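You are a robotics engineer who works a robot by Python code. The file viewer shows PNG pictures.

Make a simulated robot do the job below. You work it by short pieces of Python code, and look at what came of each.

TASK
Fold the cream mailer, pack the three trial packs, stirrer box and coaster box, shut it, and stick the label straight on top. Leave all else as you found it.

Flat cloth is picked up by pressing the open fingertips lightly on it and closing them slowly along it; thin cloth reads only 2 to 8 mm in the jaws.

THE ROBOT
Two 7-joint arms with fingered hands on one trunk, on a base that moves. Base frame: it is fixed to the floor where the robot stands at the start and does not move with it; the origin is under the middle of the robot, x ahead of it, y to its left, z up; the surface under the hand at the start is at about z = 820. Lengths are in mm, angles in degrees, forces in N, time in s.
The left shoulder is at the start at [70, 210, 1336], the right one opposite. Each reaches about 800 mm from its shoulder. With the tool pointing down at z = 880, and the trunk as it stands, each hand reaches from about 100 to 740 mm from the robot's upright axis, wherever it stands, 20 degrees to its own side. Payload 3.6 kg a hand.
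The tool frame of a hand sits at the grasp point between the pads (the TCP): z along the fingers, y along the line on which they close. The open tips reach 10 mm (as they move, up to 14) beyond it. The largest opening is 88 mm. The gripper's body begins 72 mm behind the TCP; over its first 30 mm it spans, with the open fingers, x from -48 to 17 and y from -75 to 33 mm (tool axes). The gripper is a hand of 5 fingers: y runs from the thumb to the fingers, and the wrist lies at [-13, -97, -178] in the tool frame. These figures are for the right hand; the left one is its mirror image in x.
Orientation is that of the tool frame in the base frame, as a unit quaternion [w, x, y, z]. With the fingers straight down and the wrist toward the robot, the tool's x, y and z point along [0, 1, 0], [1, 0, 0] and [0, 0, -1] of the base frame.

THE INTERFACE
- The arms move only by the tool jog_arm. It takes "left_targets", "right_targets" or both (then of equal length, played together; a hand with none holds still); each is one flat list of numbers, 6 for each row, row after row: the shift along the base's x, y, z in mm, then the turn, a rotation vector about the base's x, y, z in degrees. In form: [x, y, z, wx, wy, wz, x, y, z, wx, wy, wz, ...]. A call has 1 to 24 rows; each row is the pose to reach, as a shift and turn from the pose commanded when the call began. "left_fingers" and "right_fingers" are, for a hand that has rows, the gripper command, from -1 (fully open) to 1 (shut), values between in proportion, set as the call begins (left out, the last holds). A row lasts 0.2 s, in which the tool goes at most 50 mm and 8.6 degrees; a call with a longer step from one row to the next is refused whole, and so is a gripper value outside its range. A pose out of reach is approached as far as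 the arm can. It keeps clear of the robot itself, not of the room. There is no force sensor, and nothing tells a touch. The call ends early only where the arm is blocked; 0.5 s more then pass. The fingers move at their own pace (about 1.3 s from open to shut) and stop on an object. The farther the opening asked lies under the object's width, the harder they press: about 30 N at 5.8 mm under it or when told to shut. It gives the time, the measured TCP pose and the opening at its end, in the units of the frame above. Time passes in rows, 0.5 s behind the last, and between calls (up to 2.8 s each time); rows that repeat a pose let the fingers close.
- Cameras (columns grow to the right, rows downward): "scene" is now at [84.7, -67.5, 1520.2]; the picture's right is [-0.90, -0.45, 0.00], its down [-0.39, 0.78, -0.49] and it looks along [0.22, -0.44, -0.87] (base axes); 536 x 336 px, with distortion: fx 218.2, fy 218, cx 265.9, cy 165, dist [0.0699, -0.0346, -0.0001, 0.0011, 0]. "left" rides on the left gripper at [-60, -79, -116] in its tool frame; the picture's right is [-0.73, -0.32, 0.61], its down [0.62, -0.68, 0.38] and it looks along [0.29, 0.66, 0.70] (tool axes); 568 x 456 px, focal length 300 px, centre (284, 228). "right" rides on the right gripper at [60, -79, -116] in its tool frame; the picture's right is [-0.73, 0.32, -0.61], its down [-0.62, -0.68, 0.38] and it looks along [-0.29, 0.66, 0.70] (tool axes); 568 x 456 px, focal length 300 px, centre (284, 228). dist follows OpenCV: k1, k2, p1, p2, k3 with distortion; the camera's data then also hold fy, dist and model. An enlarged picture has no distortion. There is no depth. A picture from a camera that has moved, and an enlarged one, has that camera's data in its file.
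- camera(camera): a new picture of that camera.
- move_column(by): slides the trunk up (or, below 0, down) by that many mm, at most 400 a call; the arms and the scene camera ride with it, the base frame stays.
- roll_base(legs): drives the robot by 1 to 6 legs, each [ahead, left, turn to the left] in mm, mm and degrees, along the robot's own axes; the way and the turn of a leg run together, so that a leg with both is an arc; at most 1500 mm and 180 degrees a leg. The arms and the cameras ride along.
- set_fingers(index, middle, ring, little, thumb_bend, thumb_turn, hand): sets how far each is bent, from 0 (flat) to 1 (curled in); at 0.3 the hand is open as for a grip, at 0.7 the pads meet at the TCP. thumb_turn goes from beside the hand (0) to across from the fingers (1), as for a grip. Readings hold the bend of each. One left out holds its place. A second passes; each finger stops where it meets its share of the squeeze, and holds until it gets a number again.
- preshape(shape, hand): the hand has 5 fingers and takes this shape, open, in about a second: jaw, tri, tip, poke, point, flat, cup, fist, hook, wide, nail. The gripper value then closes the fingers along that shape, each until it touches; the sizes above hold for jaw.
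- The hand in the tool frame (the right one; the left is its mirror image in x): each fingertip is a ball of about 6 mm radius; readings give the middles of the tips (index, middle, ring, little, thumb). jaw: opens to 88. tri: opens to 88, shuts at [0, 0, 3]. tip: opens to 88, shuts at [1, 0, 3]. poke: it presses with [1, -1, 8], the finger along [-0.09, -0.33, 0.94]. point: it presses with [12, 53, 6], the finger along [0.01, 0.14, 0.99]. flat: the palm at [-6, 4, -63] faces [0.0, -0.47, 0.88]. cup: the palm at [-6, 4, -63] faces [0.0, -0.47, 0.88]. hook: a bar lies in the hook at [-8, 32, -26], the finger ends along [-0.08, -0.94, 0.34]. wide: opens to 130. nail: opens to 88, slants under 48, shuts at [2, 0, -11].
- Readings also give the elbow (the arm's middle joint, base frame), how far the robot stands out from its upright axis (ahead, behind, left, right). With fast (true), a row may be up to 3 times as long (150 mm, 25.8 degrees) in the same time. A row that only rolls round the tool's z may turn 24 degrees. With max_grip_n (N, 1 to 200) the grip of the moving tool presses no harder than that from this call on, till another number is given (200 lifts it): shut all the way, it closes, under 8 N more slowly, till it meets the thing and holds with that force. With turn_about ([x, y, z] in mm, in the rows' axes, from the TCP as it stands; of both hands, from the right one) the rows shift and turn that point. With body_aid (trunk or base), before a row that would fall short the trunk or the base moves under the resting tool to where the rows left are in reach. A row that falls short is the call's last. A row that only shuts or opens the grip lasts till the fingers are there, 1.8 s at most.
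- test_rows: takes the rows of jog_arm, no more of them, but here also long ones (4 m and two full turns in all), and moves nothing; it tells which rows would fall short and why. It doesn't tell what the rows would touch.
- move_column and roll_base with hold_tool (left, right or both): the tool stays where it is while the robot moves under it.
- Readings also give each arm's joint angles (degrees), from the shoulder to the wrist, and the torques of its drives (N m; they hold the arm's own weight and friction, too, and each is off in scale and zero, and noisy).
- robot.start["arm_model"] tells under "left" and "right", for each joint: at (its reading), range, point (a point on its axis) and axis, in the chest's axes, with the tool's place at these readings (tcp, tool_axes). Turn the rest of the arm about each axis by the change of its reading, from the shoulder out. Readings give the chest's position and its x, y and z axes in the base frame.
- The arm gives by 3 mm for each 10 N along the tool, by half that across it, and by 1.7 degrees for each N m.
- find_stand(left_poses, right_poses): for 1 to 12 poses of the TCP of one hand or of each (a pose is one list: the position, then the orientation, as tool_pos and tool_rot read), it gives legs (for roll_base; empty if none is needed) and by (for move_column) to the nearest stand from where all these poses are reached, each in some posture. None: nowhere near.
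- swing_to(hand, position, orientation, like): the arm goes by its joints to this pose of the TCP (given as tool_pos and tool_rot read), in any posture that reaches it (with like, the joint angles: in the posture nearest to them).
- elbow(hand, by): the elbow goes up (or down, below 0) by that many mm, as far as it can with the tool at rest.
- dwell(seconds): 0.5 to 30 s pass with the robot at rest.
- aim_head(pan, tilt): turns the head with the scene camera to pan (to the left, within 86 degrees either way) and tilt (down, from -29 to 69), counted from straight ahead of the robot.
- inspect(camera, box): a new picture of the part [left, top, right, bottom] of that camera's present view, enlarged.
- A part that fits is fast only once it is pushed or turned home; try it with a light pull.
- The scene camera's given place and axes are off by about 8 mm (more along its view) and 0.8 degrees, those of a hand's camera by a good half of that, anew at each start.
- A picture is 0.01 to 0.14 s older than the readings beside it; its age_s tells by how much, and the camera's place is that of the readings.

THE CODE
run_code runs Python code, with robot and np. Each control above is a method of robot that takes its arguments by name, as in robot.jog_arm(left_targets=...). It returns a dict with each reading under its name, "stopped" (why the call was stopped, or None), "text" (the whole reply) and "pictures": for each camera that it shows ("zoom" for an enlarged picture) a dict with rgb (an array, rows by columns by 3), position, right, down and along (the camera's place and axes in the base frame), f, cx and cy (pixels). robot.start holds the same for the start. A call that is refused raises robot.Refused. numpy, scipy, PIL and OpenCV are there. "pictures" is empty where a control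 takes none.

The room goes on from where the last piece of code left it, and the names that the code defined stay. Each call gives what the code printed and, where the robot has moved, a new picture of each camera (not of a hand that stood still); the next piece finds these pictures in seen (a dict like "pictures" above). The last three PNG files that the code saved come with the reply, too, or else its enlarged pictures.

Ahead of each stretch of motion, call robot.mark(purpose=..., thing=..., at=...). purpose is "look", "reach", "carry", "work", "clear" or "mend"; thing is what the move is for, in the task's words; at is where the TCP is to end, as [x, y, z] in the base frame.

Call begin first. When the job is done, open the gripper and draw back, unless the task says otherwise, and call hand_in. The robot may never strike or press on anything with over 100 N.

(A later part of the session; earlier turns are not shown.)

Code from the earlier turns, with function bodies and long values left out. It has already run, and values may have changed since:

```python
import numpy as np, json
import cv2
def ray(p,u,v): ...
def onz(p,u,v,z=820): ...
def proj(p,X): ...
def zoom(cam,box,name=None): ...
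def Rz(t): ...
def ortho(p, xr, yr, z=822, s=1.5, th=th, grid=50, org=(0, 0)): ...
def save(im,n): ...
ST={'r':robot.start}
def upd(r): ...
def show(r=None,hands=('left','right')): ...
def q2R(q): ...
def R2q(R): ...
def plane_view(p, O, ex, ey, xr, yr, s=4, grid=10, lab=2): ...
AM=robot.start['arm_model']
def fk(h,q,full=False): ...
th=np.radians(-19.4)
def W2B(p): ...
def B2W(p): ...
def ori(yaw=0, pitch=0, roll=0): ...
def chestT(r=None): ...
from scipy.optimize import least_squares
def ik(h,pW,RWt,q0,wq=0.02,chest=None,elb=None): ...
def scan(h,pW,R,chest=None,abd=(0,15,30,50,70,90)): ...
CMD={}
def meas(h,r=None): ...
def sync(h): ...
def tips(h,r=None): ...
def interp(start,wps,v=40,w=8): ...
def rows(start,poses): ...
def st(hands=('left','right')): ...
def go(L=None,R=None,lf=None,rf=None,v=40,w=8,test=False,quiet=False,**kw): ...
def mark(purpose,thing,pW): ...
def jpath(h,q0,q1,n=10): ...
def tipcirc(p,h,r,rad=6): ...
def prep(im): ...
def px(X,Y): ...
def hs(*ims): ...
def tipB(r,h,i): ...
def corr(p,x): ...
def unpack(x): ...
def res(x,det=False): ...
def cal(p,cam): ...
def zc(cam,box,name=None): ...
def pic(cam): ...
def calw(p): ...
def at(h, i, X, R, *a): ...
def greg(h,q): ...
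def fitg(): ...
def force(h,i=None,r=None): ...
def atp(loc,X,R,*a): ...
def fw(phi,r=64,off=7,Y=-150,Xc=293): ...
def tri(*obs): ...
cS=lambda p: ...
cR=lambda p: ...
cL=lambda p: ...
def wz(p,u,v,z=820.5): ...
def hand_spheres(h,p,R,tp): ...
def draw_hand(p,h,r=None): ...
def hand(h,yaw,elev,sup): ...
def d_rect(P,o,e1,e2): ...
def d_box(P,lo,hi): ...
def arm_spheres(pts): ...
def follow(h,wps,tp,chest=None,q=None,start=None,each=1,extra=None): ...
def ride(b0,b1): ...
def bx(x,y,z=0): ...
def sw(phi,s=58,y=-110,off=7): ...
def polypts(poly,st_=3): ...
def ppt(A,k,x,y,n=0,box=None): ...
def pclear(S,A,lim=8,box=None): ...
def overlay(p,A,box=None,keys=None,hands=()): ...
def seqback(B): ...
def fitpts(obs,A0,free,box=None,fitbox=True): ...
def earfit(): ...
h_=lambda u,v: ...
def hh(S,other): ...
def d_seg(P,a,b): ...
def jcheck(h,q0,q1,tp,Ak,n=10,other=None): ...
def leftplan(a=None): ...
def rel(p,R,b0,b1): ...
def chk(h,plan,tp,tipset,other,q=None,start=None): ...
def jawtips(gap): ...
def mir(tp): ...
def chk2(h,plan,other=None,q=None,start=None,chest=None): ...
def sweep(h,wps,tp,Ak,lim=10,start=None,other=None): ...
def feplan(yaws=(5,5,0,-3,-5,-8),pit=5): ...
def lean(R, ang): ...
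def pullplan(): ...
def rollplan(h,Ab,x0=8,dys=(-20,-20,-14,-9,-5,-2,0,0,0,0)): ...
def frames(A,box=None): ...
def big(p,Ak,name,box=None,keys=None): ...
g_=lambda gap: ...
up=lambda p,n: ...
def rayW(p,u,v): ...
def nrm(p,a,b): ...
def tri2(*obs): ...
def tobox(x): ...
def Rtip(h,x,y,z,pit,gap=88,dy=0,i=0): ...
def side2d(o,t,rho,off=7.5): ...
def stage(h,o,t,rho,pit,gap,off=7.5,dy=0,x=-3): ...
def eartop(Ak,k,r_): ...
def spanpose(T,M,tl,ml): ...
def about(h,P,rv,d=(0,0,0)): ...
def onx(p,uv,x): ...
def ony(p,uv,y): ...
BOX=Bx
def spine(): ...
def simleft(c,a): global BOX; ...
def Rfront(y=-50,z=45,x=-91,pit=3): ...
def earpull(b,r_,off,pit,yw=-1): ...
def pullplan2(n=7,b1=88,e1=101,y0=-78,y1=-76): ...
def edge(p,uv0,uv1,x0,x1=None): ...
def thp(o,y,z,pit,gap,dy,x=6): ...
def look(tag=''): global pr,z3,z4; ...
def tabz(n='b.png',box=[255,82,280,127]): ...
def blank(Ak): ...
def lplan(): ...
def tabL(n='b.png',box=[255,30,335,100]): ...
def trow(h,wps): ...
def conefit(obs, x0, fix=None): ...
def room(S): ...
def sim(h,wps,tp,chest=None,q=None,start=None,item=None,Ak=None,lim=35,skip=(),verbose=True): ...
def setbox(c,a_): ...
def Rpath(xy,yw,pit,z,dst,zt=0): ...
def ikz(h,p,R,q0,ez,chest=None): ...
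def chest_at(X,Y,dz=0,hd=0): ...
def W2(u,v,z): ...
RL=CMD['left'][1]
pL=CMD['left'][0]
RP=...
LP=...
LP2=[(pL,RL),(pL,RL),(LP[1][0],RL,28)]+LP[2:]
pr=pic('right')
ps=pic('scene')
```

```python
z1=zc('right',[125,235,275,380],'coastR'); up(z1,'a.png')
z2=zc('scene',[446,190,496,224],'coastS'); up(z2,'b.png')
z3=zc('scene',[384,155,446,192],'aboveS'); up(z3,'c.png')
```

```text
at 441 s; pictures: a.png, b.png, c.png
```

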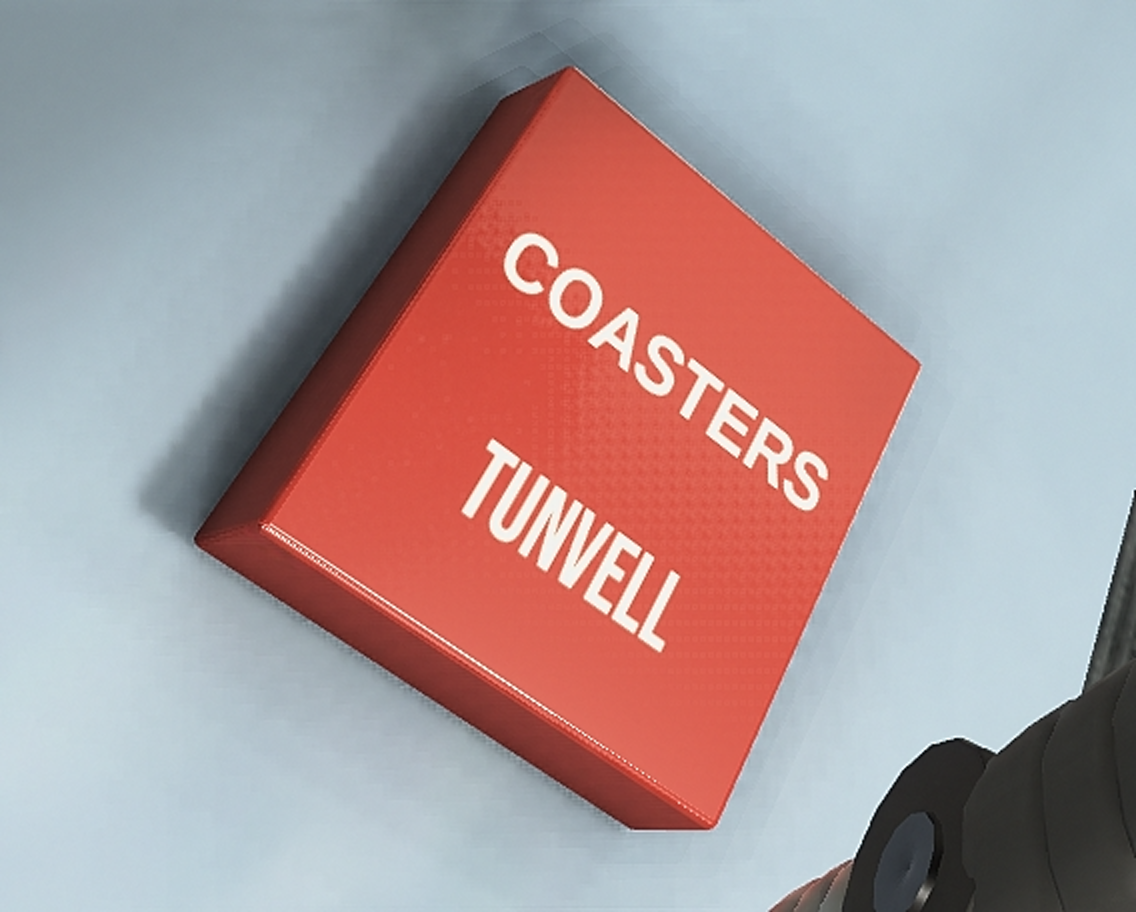

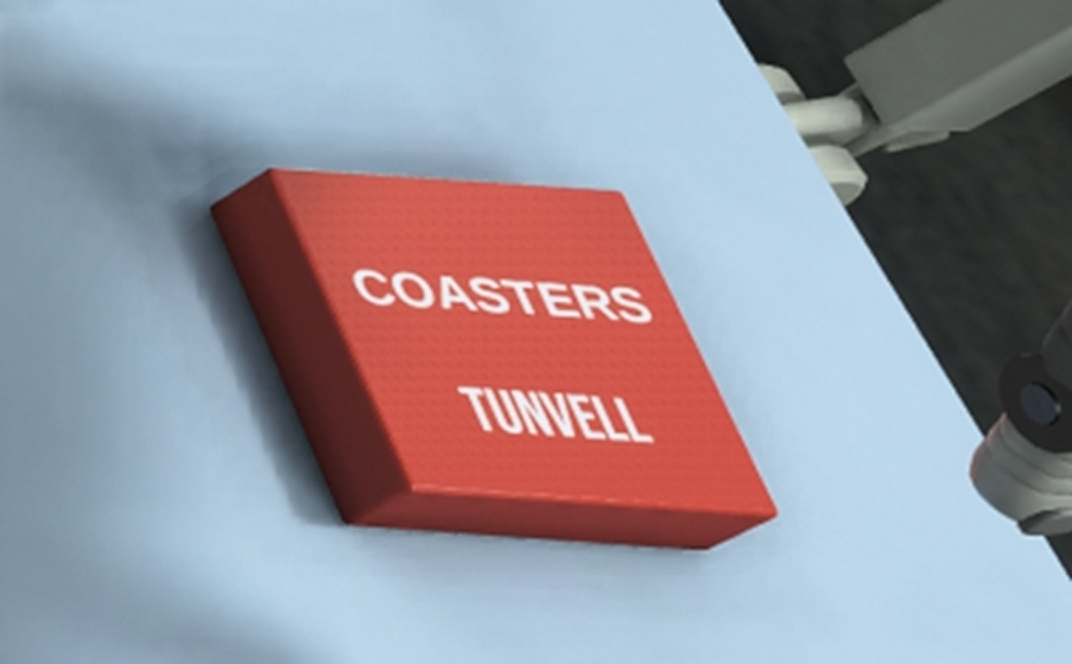

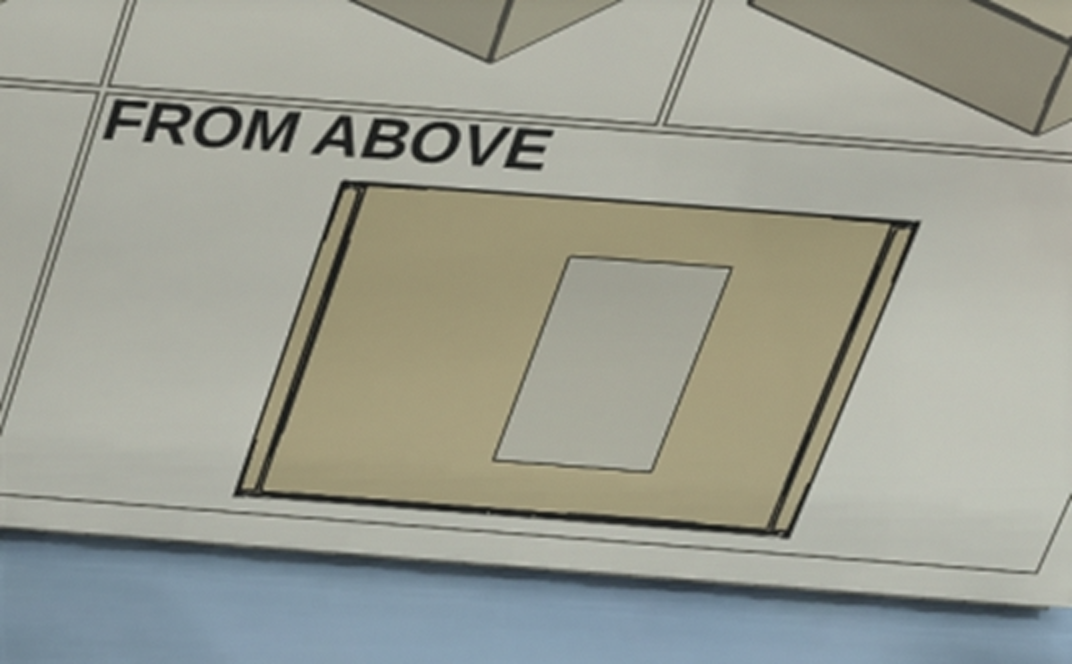

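```python
def cuboid(obs,x0):
    # obs: list of (pic,(sx,sy,top),(u,v)) ; params cx,cy,yaw,lx,ly,h
    def f(x):
        e=[]
        for p,(sx,sy,t),(u,v) in obs:
            P=np.array([x[0],x[1],820.5+t*x[5]])+Rz(np.radians(x[2]))@np.array([sx*x[3]/2,sy*x[4]/2,0])
            d=np.linalg.norm(W2B(P)-np.array(p['position']))
            e+=list((proj(p,W2B(P))[0]-np.array([u,v])/2)*d/p['f'])
        return np.array(e)
    s=least_squares(f,x0);return s.x.round(1),np.abs(s.fun).max().round(1)
oR=[(z1,(1,1,1),(570,66)),(z1,(1,-1,1),(921,365)),(z1,(-1,-1,1),(716,828)),(z1,(-1,1,1),(263,525)),(z1,(1,1,0),(500,101)),(z1,(-1,1,0),(194,542)),(z1,(-1,-1,0),(633,829))]
oS=[(z2,(1,1,1),(272,168)),(z2,(1,-1,1),(622,191)),(z2,(-1,-1,1),(778,515)),(z2,(-1,1,1),(413,489)),(z2,(1,1,0),(211,207)),(z2,(-1,1,0),(345,524)),(z2,(-1,-1,0),(709,549))]
print(cuboid(oR,[296,-866,-5,58,58,13]));print(cuboid(oS,[296,-866,-5,58,58,13]))
# label place on the sheet
src=np.float32([(342,181),(919,222),(790,538),(235,496)]);dst=np.float32([(87.5,133),(87.5,-133),(-87.5,-133),(-87.5,133)])
H=cv2.getPerspectiveTransform(src,dst)
print(cv2.perspectiveTransform(np.float32([[(569,256),(732,267),(652,472),(493,460)]]),H).round(1))
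```

```text
(array([ 295.4, -865.6,   -4.6,   57.1,   57.4,   15.6]), np.float64(0.2))
(array([ 296.2, -866.9,   -4.7,   57.5,   57.5,   15. ]), np.float64(0.4))
[[[ 56.6  18.1]
  [ 57.  -57.4]
  [-56.6 -57.2]
  [-56.6  18.4]]]
at 441 s; pictures: none, as the robot has not moved
```

```python
Rc=ori(-4.6,0,-8);pc=np.array([295.8,-864.0,832.5])
mark('reach','coaster box',pc)
r=go(R=[(pc+[0,0,25],Rc,30),(pc,Rc,13)],rf=g_(76))
print(tips('right').round(1))
```

```text
t 442.6 stopped None
left W [-39.6  91.7 790.2] off [0.4 1.7 0.2] [ 0.1  0.1 -0.2] w 38.8 jaw q [-66  14  10 115  22 -24  -6] elb [-314.   84. 1188.]
right W [ 297.7 -863.2  831.1] off [ 1.9  0.8 -1.4] [ 0.3 -0.1 -0.2] w 80.0 jaw q [ 41  58 -98  25   5  24  89] elb [  61. -663. 1189.]
[[ 337.6 -862.1  826.2]
 [ 340.9 -876.2  829.4]
 [ 339.8 -890.1  835.1]
 [ 337.4 -900.4  850. ]
 [ 252.9 -860.7  828. ]]
at 443 s; pictures: scene, right
```

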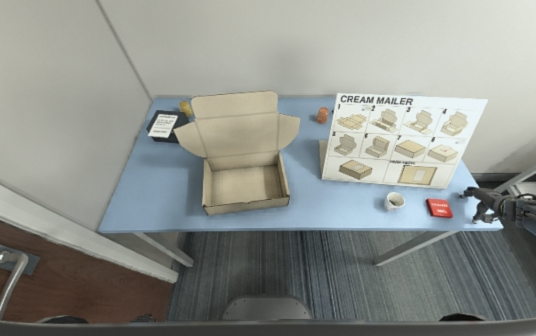

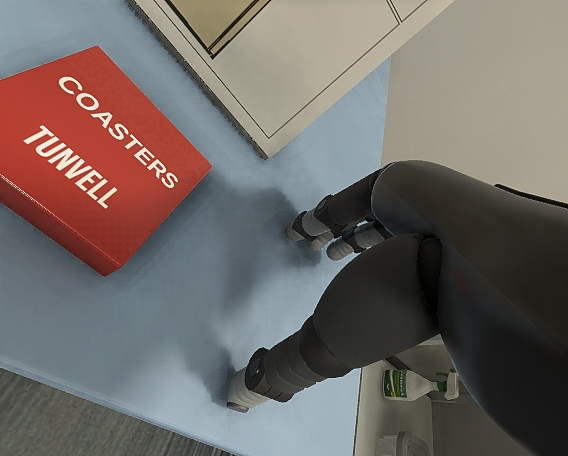

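```python
z2=zc('scene',[414,190,464,224],'coastS2'); up(z2,'b.png')
pr=pic('right'); up(pr,'r.png')
print(r['text'])
```

```text
t: 442.6
left_tool_pos: [-6.9, 99.6, 790.2]
left_tool_rot: [-0.072, 0.814, 0.574, -0.05]
left_width: 38.8
left_shape: jaw
left_bend: [0.51, 0.52, 0.52, 0.52, 0.52, 1.0]
left_fingertips: [[-3.5, 25.8, 3.3], [9.7, 25.5, 3.3], [23.2, 25.8, -0.1], [35.2, 27.7, -9.8], [-0.2, -26.9, 3.2]]
left_joint angles: [-65.6, 14.1, 9.6, 115.4, 22.3, -24.4, -6.1]
left_joint torques: [-6.13, 2.5, -1.38, 3.28, 0.19, 0.36, 0.08]
left_elbow: [-268.4, 183.5, 1187.7]
right_tool_pos: [-5.9, -913.1, 831.1]
right_tool_rot: [0.037, 0.838, 0.542, -0.056]
right_width: 80.0
right_shape: jaw
right_bend: [0.36, 0.36, 0.35, 0.36, 0.33, 0.98]
right_fingertips: [[5.1, 39.6, 4.3], [-9.0, 44.1, 3.0], [-23.6, 44.2, -0.8], [-36.0, 42.7, -14.2], [-0.8, -44.9, 3.2]]
right_joint angles: [40.9, 57.9, -98.0, 24.8, 4.9, 24.2, 89.2]
right_joint torques: [8.26, 10.86, 1.57, -3.39, 0.22, -0.08, 0.06]
right_elbow: [-162.4, -645.7, 1189.4]
right joints allow a turn about the tool's z of: [100.0, 0.0]
trunk travel left (down, up): [-871.0, 69.0]
robot x, y, heading: [-189.0, -150.8, -19.5]
stands out: [487.0, 267.0, 353.0, 703.0]
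chest position: [-186.9, -151.7, 1333.7]
chest axes: [[0.9427, -0.3336, -0.0006], [0.3336, 0.9427, 0.0011], [0.0002, -0.0012, 1.0]]
head pan, tilt: [-0.1, 55.0]
at 443 s; pictures: b.png, r.png
```

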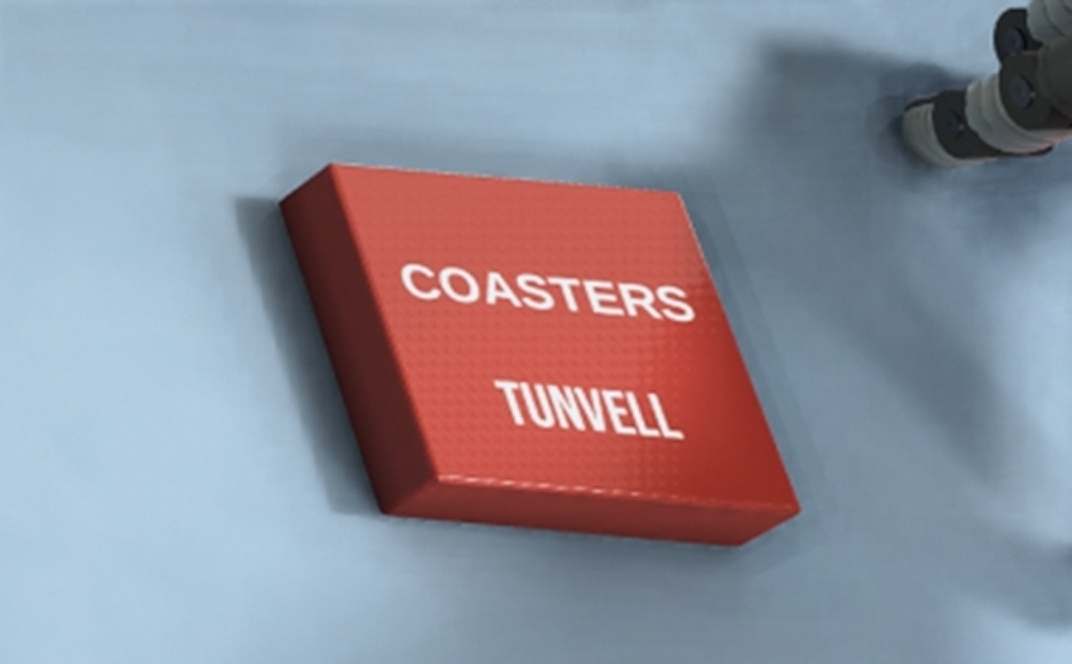

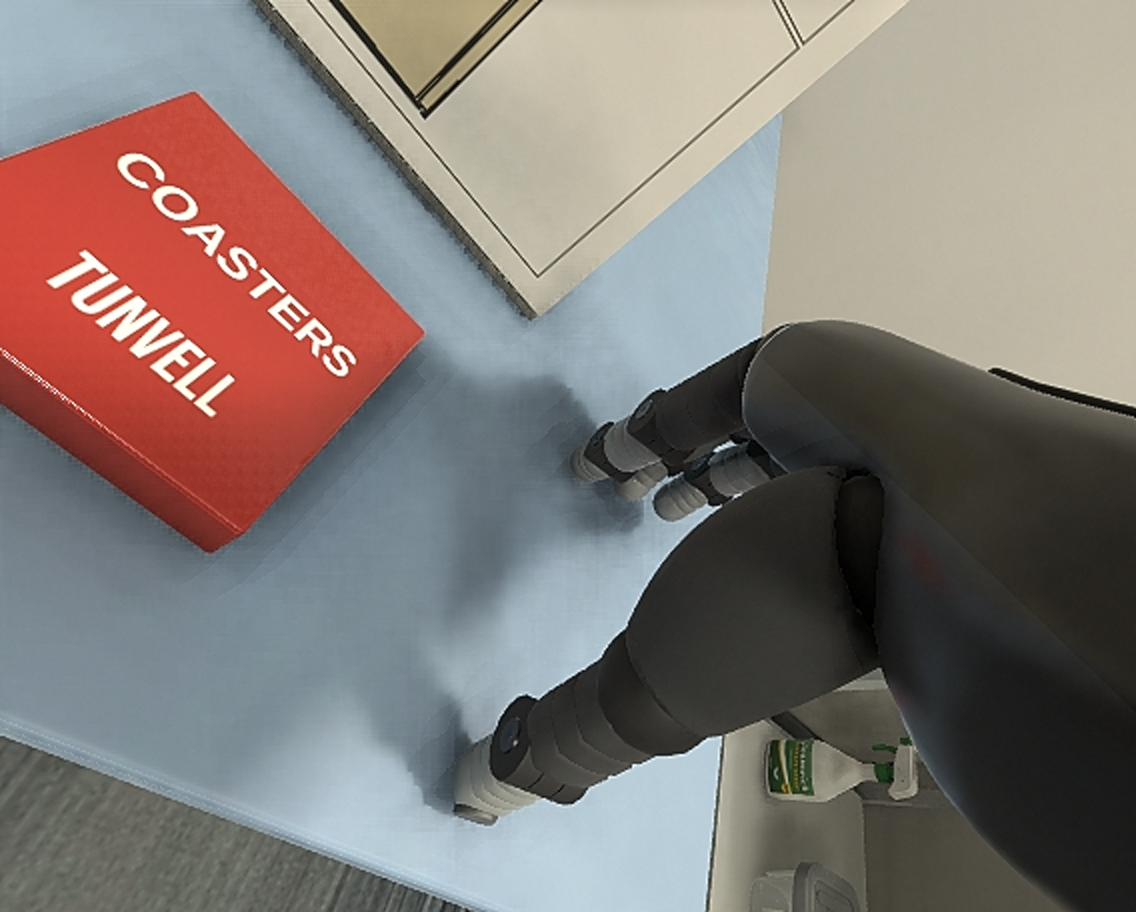

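```python
oS=[(z2,(1,1,1),(334,163)),(z2,(1,-1,1),(680,192)),(z2,(-1,-1,1),(801,511)),(z2,(-1,1,1),(438,477)),(z2,(1,1,0),(279,203)),(z2,(-1,1,0),(382,513)),(z2,(-1,-1,0),(739,545))]
print(cuboid(oS,[296,-786,-5,58,58,13]))
print([wz(pr,u/2,v/2,836) for u,v in [(195,92),(425,331),(243,534)]])
print(force('right'))
```

```text
(array([ 297.2, -772.7,   -6. ,   57.1,   57.3,   15.5]), np.float64(0.2))
[array([ 327.4, -746.3,  836. ]), array([ 321.9, -802.9,  836. ]), array([ 264.9, -797.4,  836. ])]
(array([-2.6,  0.5,  5.9]), array([-0.9,  1.4,  0.9,  1.5,  0.4, -0.3, -0.5]))
at 443 s; pictures: none, as the robot has not moved
```

```python
Rc2=ori(-5.8,0,-4);pc2=np.array([296.3,-771.0,833.5])
mark('mend','coaster box',pc2)
r=go(R=[(pc+[0,12,22],Rc,25),(pc2+[0,-14,25],Rc2,35),(pc2+[0,0,14],Rc2,20),(pc2,Rc2,8)])
print(tips('right').round(1))
```

```text
t 444.4 stopped None
left W [-39.9  91.6 790.2] off [0.1 1.6 0.2] [ 0.1  0.1 -0.2] w 38.8 jaw q [-66  14  10 115  22 -24  -6] elb [-314.   84. 1188.]
right W [ 297.  -770.6  832.9] off [ 0.7  0.4 -0.6] [ 0.2 -0.  -0.1] w 79.9 jaw q [ 45  71 -99  64   0   0  96] elb [  31. -698. 1239.]
[[ 338.1 -770.3  827.4]
 [ 340.  -784.2  830.5]
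 [ 338.6 -798.5  835.3]
 [ 335.9 -809.7  849.5]
 [ 252.3 -767.   829.7]]
at 444 s; pictures: scene, right
```

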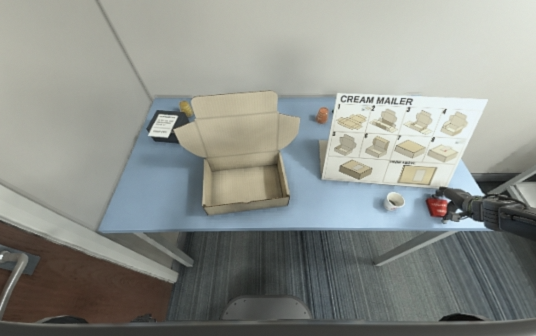

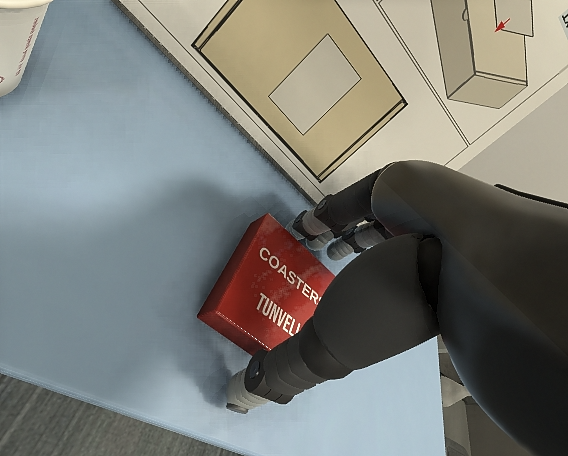

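```python
mark('reach','coaster box',pc2)
r=go(R=[(pc2,Rc2)],rf=1,max_grip_n=9)
print(tips('right').round(1), r['right_fingertips'])
COA=np.array([[x-2,y,z,8.] for x in(-22,0,22) for y in(-22,0,22) for z in(5,)])
Rp=ori(BOX['a']+90,0,-4)
pp=bx(-36,54,14.5)
print(pp)
CP=[(pc2+[0,5,70],Rc2),(np.array([290,-660,965.]),ori(15,0,-4)),(np.array([300,-400,975.]),ori(60,0,-4)),(pp+[0,-40,135],Rp),(pp+[0,0,90],Rp),(pp,Rp)]
q=sim('right',CP,jawtips(64),item=COA,lim=45)
go(R=CP,test=True)
```

```text
t 446.5 stopped None
left W [-39.8  91.7 790.2] off [0.2 1.7 0.2] [ 0.1  0.1 -0.2] w 38.8 jaw q [-66  14  10 115  22 -24  -6] elb [-314.   84. 1188.]
right W [ 296.9 -770.9  832.9] off [ 0.6  0.1 -0.6] [ 0.2 -0.  -0.1] w 60.4 jaw q [ 45  71 -99  64   0   0  96] elb [  31. -698. 1239.]
[[ 333.8 -770.6  827.7]
 [ 328.6 -784.   829.4]
 [ 327.4 -797.1  834.6]
 [ 326.6 -809.5  844.3]
 [ 264.  -766.6  829.6]] [[4.4, 36.6, 4.9], [-9.5, 32.8, 4.2], [-23.0, 33.0, -0.2], [-36.0, 33.4, -9.0], [1.2, -33.2, 3.2]]
[334.43058076 -89.34309304 836.8       ]
0 [ 296. -766.  904.] [  90   77 -144   79    9   -3   94] e0 elb [  24. -708. 1310.] {'h:table': 28, 'h:sheet': 37, 'i:table': 22}
1 [ 290. -660.  965.] [ 107   90 -144  103   70  -18    9] e0 elb [ -37. -719. 1317.] {'i:cup': 43}
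2 [ 300. -400.  975.] [  99   58 -139  116   60  -15   12] e0 elb [ 119. -664. 1342.] {}
3 [ 334. -129.  972.] [  84   14 -117   85  109  -27  -40] e0 elb [ 242. -461. 1292.] {}
4 [334. -89. 927.] [  77    5 -116   73  109  -26  -43] e0 elb [ 238. -416. 1252.] {'h:box': 32, 'i:box': 32}
5 [334. -89. 837.] [  61    0 -111   53  113  -28  -62] e0 elb [ 205. -386. 1178.] {'h:table': 8, 'h:box': 4, 'i:table': 2, 'i:box': -2}
25 rows: every row is in reach
right fingertips at the last pose, as now bent (base frame): [[292.0, -159.0, 831.0], [305.0, -168.0, 833.0], [317.0, -170.0, 838.0], [329.0, -173.0, 848.0], [278.0, -228.0, 833.0]]
at 446 s; pictures: scene, right
```

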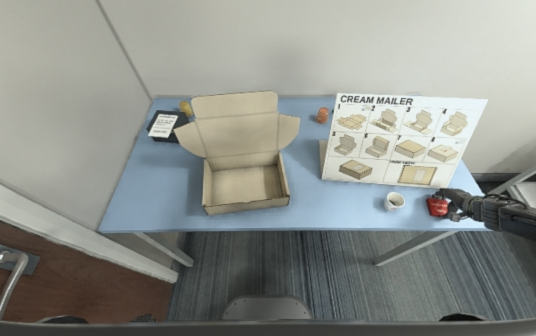

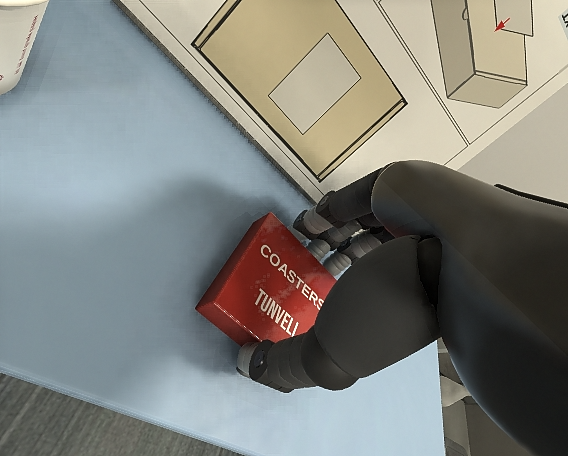

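```python
mark('carry','coaster box',pp)
r=go(R=[(pc2+[0,0,10],Rc2,6),(pc2+[-2,5,50],Rc2,20)])
print(r['right_fingertips'])
pr=pic('right'); up(pr,'r.png')
```

```text
t 448.2 stopped None
left W [-39.8  91.7 790.2] off [0.2 1.7 0.2] [ 0.1  0.1 -0.2] w 38.8 jaw q [-66  14  10 115  22 -24  -6] elb [-314.   84. 1188.]
right W [ 295.4 -766.8  882.3] off [ 1.1 -0.8 -1.2] [ 0.2  0.1 -0.1] w 59.8 jaw q [  74   77 -129   76    6   -3   95] elb [  25. -710. 1294.]
[[4.4, 36.6, 4.9], [-9.0, 31.4, 3.4], [-23.4, 31.6, -0.2], [-36.0, 33.4, -9.0], [-0.3, -32.9, 2.8]]
at 448 s; pictures: scene, right, r.png
```

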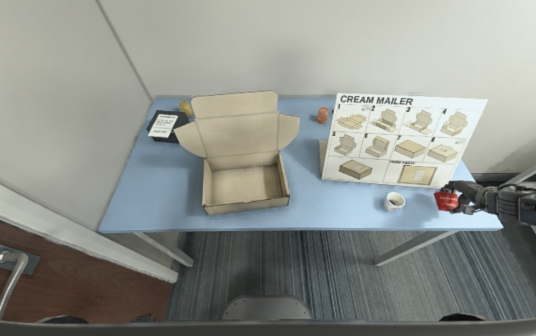

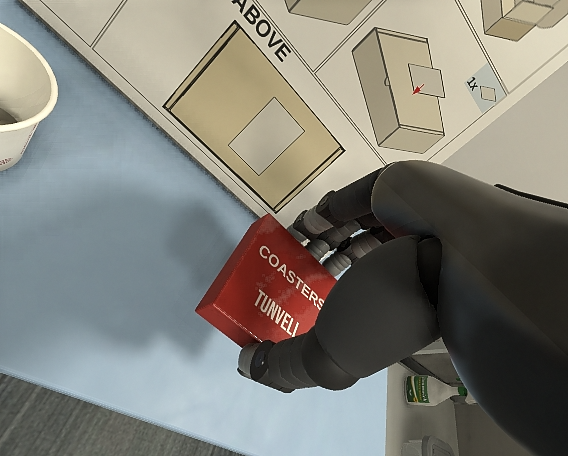

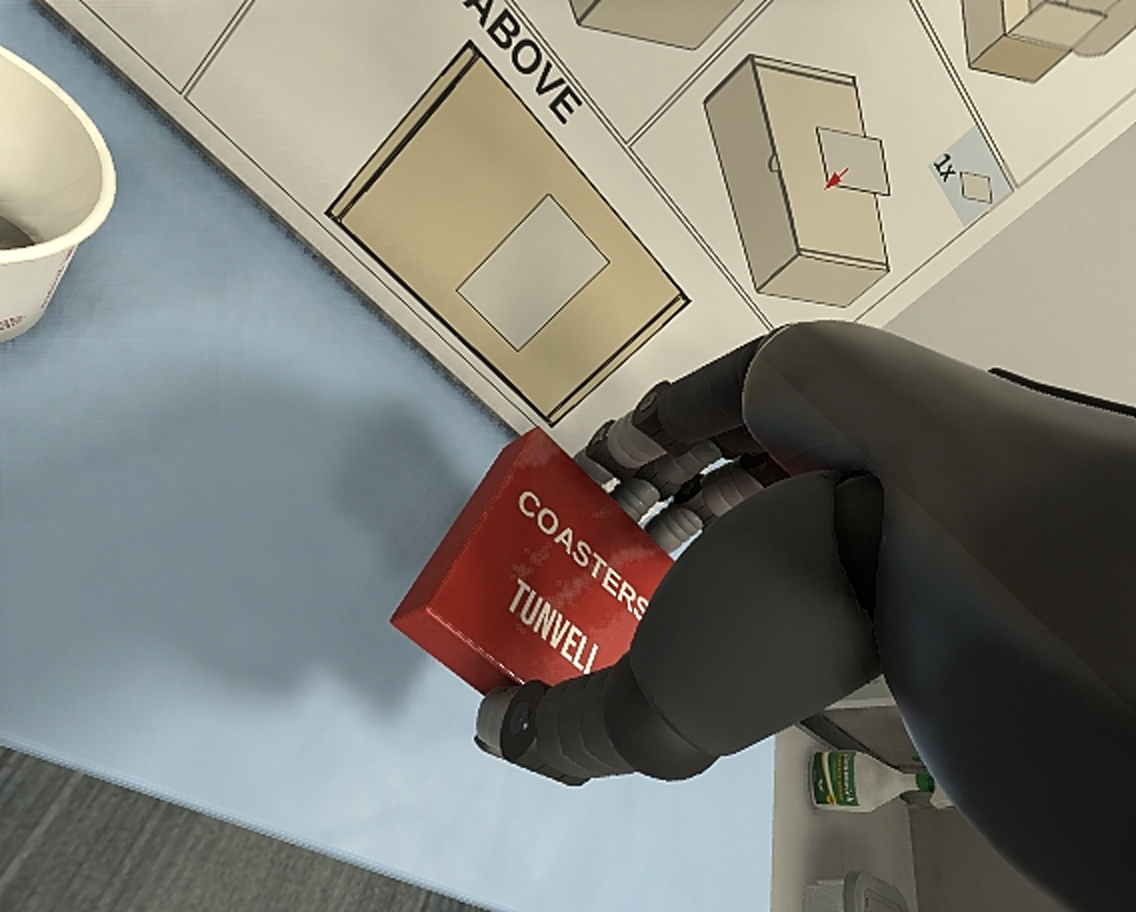

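```python
CP=[(np.array([288,-735,935.]),ori(0,0,-4),35),(np.array([288,-650,965.]),ori(18,0,-4),35),(np.array([300,-400,975.]),ori(60,0,-4),40),(pp+[-3,-50,125],Rp,40),(pp+[0,0,92],Rp,25)]
r=go(R=CP)
print(r['right_fingertips'])
pr=pic('right'); up(pr,'r.png'); z=zc('scene',[160,95,340,255]); up(z,'s.png')
```

```text
t 454.0 stopped None
left W [-39.1  93.8 790.8] off [0.9 3.8 0.8] [-0.2  0.1 -0.2] w 38.8 jaw q [-66  14  10 116  22 -24  -6] elb [-314.   84. 1188.]
right W [335.8 -89.1 926.6] off [ 1.3  0.2 -2.2] [ 0.   0.1 -0.1] w 57.7 jaw q [  74    6 -112   73  102  -30  -40] elb [ 236. -426. 1240.]
[[4.4, 36.6, 4.9], [-9.0, 31.4, 3.4], [-23.2, 33.3, 0.2], [-36.0, 33.4, -9.0], [0.5, -33.6, 2.2]]
at 454 s; pictures: scene, right, r.png, s.png
```

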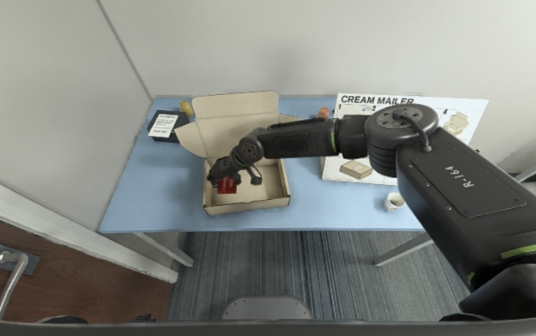

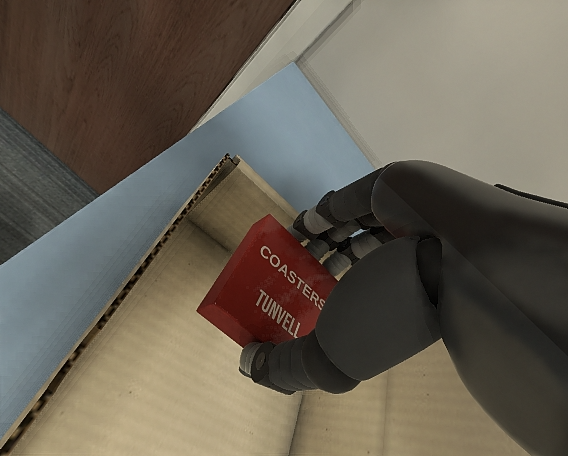

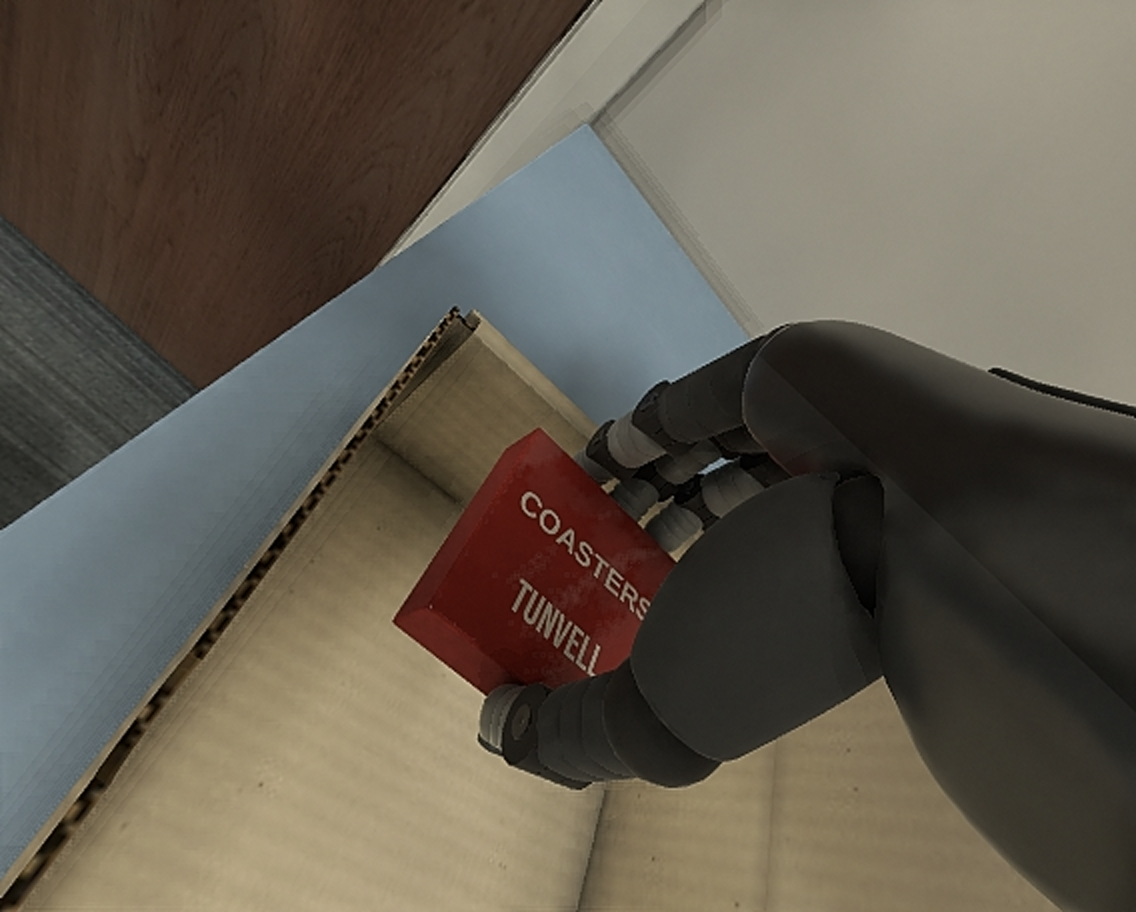

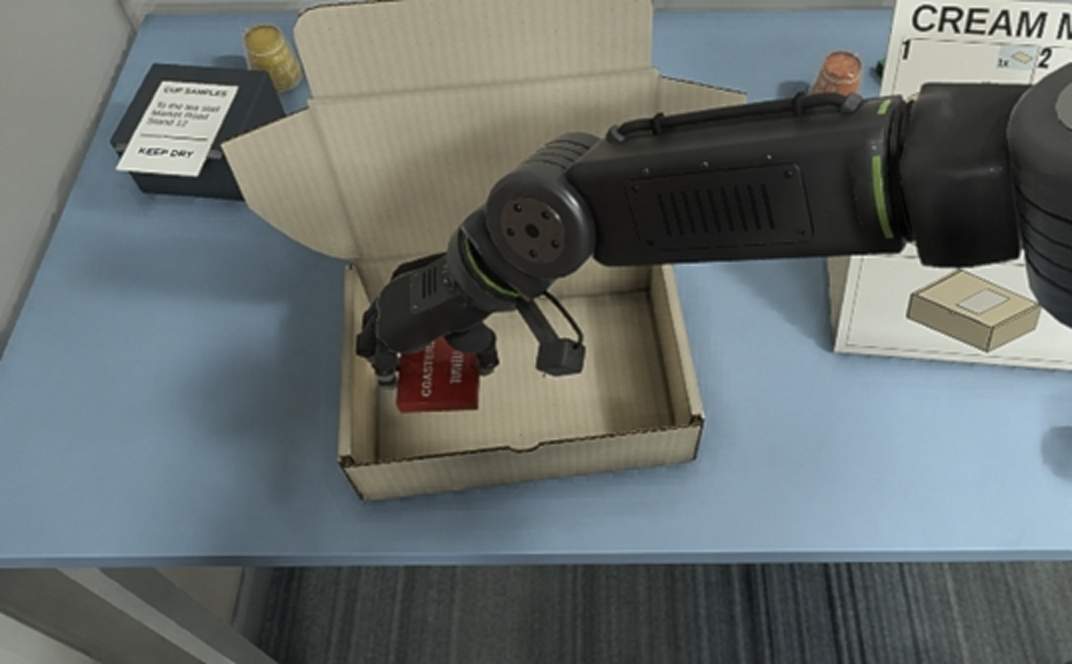

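```python
print(tobox(wz(pr,457/2,308/2,900)), tobox(wz(pr,380/2,440/2,823.5)))
pp=bx(-36,54,15)
r=go(R=[(pp+[0,0,20],Rp,30),(pp,Rp,8)],quiet=True); print(meas('right')[0].round(1),tips('right').round(1),force('right')[0])
```

```text
[-93.11313571 124.38868099  77.7       ] [-77.00711502 119.16507138   1.2       ]
[336.2 -89.6 836. ] [[ 329.   -53.5  830.8]
 [ 342.6  -57.6  833.2]
 [ 356.4  -54.5  837.4]
 [ 368.5  -53.3  847.5]
 [ 338.7 -123.1  833.7]] [ 0.6 -0.6  2.3]
at 456 s; pictures: scene, right
```

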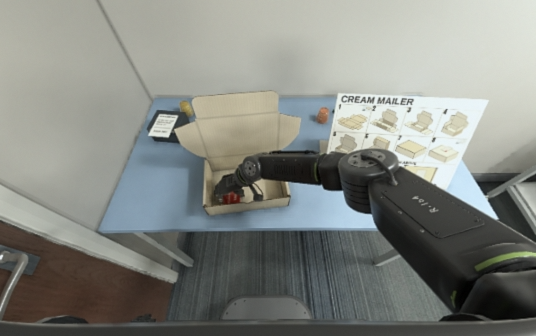

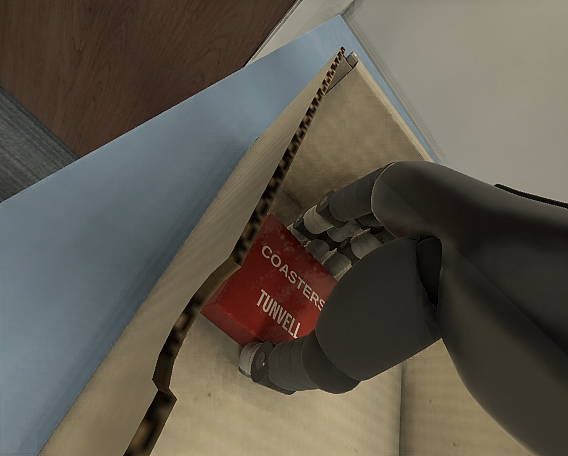

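```python
b=ST['r']['robot x, y, heading']; ax=B2W([b[0],b[1],0]); hd0=b[2]-np.degrees(th); print(ax,hd0)
def rel(P,R,s0,s1):
    d=np.radians(s1[2]-s0[2]);return np.array([s1[0],s1[1],0])+Rz(d)@(np.array(P,float)-[s0[0],s0[1],0]),Rz(d)@R
S0=(ax[0],ax[1],hd0);SD=(230,-525,30)
hovD=(np.array([720,-560,1135.]),ori(20.6,15))
trav=rel(*hovD,SD,S0);print(trav[0])
UP=[(pp+[0,0,95],Rp),(pp+[-10,-110,190],ori(65,8)),trav]
q=sim('right',UP,jawtips(66),lim=45)
ch=chest_at(230,-525,0,30)
Rs=ori(20.6,-20);ps_=np.array([766,-568.5,833.])
q2=sim('right',[(np.array([760,-568,1000.]),ori(20.6,-10)),(ps_+[0,0,70],Rs),(ps_,Rs)],jawtips(60),chest=ch,q=q,start=hovD,lim=60)
# the ride
for t in np.linspace(0,1,6):
    s=np.array(S0)*(1-t)+np.array(SD)*t; P,R_=rel(*trav,S0,s); c_=chest_at(s[0],s[1],0,s[2])
    qq,e,pts=ik('right',P,R_,q,chest=c_); PL,RL_=rel(*CMD['left'],S0,s); ql,e2,ptl=ik('left',PL,RL_,ST['r']['left_joint angles'],chest=c_)
    print(s.round(),P.round(),min(room(hand_spheres('right',P,R_,jawtips(60))).values()),min(room(arm_spheres(pts)).values()),'L',PL.round(),min(room(hand_spheres('left',PL,RL_,mir(jawtips(40)))).values()))
```

```text
[-128.17918366 -205.01643074    0.        ] -0.10000000000000142
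[ 278.19213661 -481.03699167 1135.        ]
0 [334. -89. 932.] [  75    7 -111   74  102  -30  -40] e0 elb [ 235. -423. 1244.] {'h:table': 32, 'h:box': 14}
1 [ 324. -199. 1027.] [  80   38 -105  111   57  -30   24] e0 elb [ 195. -577. 1282.] {}
2 [ 278. -481. 1135.] [ 70  86 -81 144  34 -68  79] e23 elb [ -10. -714. 1322.] {}
0 [ 760. -568. 1000.] [ 63  74 -88 120  45 -61  69] e5 elb [ 623. -868. 1285.] {'h:bwall': 58}
1 [ 766. -568.  903.] [ 57  63 -92 101  51 -54  61] e0 elb [ 643. -826. 1246.] {'h:bwall': 47}
2 [ 766. -568.  833.] [ 51  56 -94  89  47 -45  63] e0 elb [ 643. -801. 1211.] {'h:table': -6, 'h:bwall': 47}
[-128. -205.   -0.] [ 278. -481. 1135.] 227 390 L [-40.  90. 790.] 153
[ -57. -269.    6.] [ 377. -501. 1135.] 141 323 L [  0.  34. 790.] 177
[  15. -333.   12.] [ 470. -518. 1135.] 64 245 L [ 40. -26. 790.] 137
[  87. -397.   18.] [ 559. -533. 1135.] 38 187 L [ 79. -89. 790.] 99
[ 158. -461.   24.] [ 642. -547. 1135.] 62 162 L [ 118. -156.  790.] 60
[ 230. -525.   30.] [ 720. -560. 1135.] 112 176 L [ 158. -226.  790.] 22
at 456 s; pictures: none, as the robot has not moved
```

```python
for hov in [(np.array([765,-545,1130.]),ori(25,-10)),(np.array([770,-520,1130.]),ori(35,-10)),(np.array([770,-520,1130.]),ori(45,-5))]:
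    trav=rel(*hov,SD,S0);print('trav',trav[0].round())
    UP=[(pp+[0,0,95],Rp),(pp+[-10,-110,190],ori(65,0)),trav]
    q=sim('right',UP,jawtips(66),lim=45)
    q2=sim('right',[(np.array([765,-565,1000.]),ori(20.6,-15)),(ps_+[0,0,70],Rs),(ps_,Rs)],jawtips(60),chest=ch,q=q,start=hov,lim=60)
print(np.array(AM['right']['range']).T)
```

```text
trav [ 325. -491. 1130.]
0 [334. -89. 932.] [  75    7 -111   74  102  -30  -40] e0 elb [ 235. -423. 1244.] {'h:table': 32, 'h:box': 14}
1 [ 324. -199. 1027.] [  89   32 -113  109   65  -33   25] e0 elb [ 216. -550. 1319.] {}
2 [ 325. -491. 1130.] [ 104   74 -108  125   67  -69   60] e0 elb [  49. -699. 1353.] {}
0 [ 765. -565. 1000.] [  89   70 -116  116   55  -56   69] e0 elb [ 645. -846. 1321.] {'h:bwall': 50}
1 [ 766. -568.  903.] [  78   60 -119  101   54  -45   70] e0 elb [ 664. -806. 1286.] {'h:bwall': 47}
2 [ 766. -568.  833.] [  69   53 -120   89   50  -37   74] e0 elb [ 668. -776. 1248.] {'h:table': -6, 'h:bwall': 47}
trav [ 342. -472. 1130.]
0 [334. -89. 932.] [  75    7 -111   74  102  -30  -40] e0 elb [ 235. -423. 1244.] {'h:table': 32, 'h:box': 14}
1 [ 324. -199. 1027.] [  89   32 -113  109   65  -33   25] e0 elb [ 216. -550. 1319.] {}
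2 [ 342. -472. 1130.] [ 105   70 -110  121   71  -64   51] e0 elb [  68. -690. 1360.] {}
0 [ 765. -565. 1000.] [  91   69 -118  116   55  -56   69] e0 elb [ 646. -845. 1324.] {'h:bwall': 46}
1 [ 766. -568.  903.] [  79   60 -121  101   54  -44   71] e0 elb [ 666. -804. 1288.] {'h:bwall': 47}
2 [ 766. -568.  833.] [  70   52 -121   89   50  -36   75] e0 elb [ 670. -774. 1250.] {'h:table': -6, 'h:bwall': 47}
trav [ 342. -472. 1130.]
0 [334. -89. 932.] [  75    7 -111   74  102  -30  -40] e0 elb [ 235. -423. 1244.] {'h:table': 32, 'h:box': 14}
1 [ 324. -199. 1027.] [  89   32 -113  109   65  -33   25] e0 elb [ 216. -550. 1319.] {}
2 [ 342. -472. 1130.] [ 105   74 -111  123   70  -56   40] e0 elb [  50. -698. 1354.] {}
0 [ 765. -565. 1000.] [  90   69 -118  116   55  -56   69] e0 elb [ 646. -845. 1323.] {'h:bwall': 47}
1 [ 766. -568.  903.] [  79   60 -121  101   54  -45   70] e0 elb [ 665. -805. 1288.] {'h:bwall': 47}
2 [ 766. -568.  833.] [  70   52 -121   89   50  -36   74] e0 elb [ 669. -774. 1249.] {'h:table': -6, 'h:bwall': 47}
[[ -66.  -23. -147.    2. -164.  -81. -172.]
 [ 170.  147.  147.  144.  164.   81.  172.]]
at 456 s; pictures: none, as the robot has not moved
```

```python
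hov=(np.array([770,-520,1130.]),ori(35,-10)); trav=rel(*hov,SD,S0)
mark('clear','coaster box',trav[0])
pl0=CMD['left']
r=go(R=[(pp,Rp),(pp,Rp),(pp+[0,0,25],Rp,13),(pp+[0,0,95],Rp,35),(pp+[-10,-110,190],ori(65,0),45),(trav[0],trav[1],45)],L=[(pl0[0]+[-45,0,0],pl0[1],8)],rf=g_(70))
z=zc('scene',[160,95,340,255]); up(z,'s.png')
```

```text
t 460.9 stopped None
left W [-84.   90.3 788.5] off [ 1.   0.3 -1.5] [-0.1  0.  -0.2] w 38.8 jaw q [-67  -3  21 114  49 -28 -48] elb [-328.   -3. 1190.]
right W [ 342.5 -473.6 1127.9] off [ 1.  -2.1 -2.1] [ 0.2 -0.2 -0.2] w 74.0 jaw q [ 108   70 -114  121   71  -63   52] elb [  71. -695. 1361.]
at 461 s; pictures: scene, right, left, s.png
```

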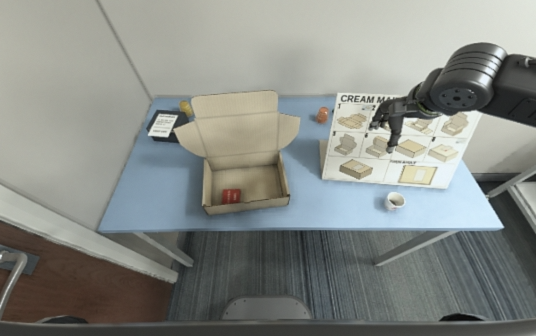

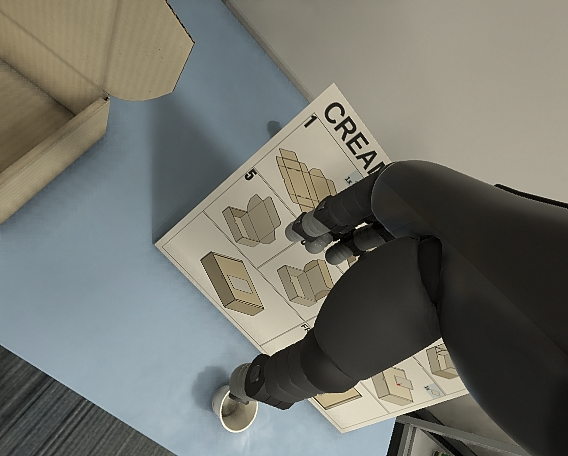

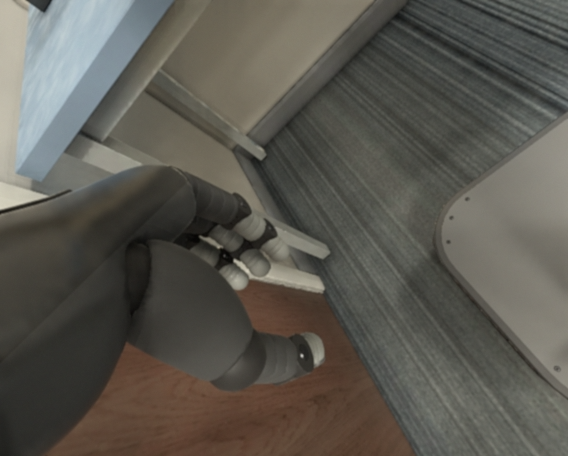

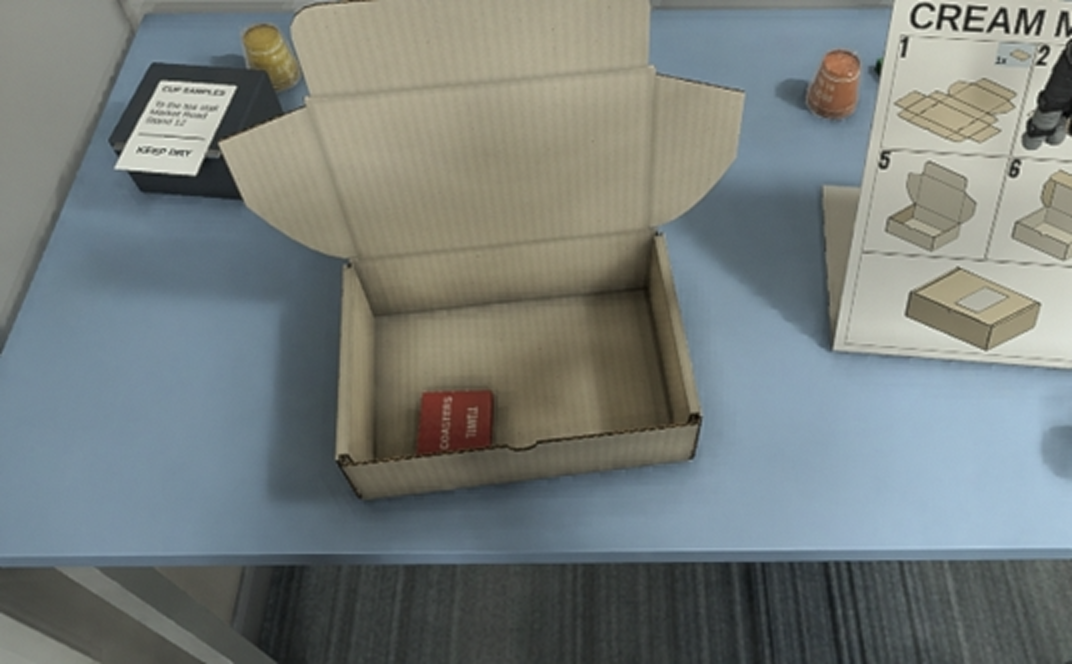

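```python
def base():
    b=ST['r']['robot x, y, heading']; ax=B2W([b[0],b[1],0]); return (float(ax[0]),float(ax[1]),float(b[2]-np.degrees(th)))
def drive(legs):
    b0=ST['r']['robot x, y, heading']; r=upd(robot.roll_base(legs=legs)); ride(b0,r['robot x, y, heading']); print('base',np.round(base(),1),r['stopped']); st(); return r
mark('reach','stirrer box',hov[0])
r=drive([[160,-244,30]])
ps=pic('scene'); up(ps,'s.png')
```

```text
base [  93.9 -396.4   29.4] None
t 463.0 stopped None
left W [ -16.9 -119.   788.2] off [-3.1 -0.7 -1.8] [-0.1 -0.1 -0.5] w 38.8 jaw q [-67  -3  21 114  49 -28 -48] elb [-182. -319. 1188.]
right W [ 629.5 -399.3 1129.6] off [-4.4 -2.3 -0.4] [-0.  -0.1 -0.1] w 74.0 jaw q [ 108   70 -114  121   71  -63   52] elb [ 506. -723. 1361.]
at 463 s; pictures: scene, right, left, s.png
```

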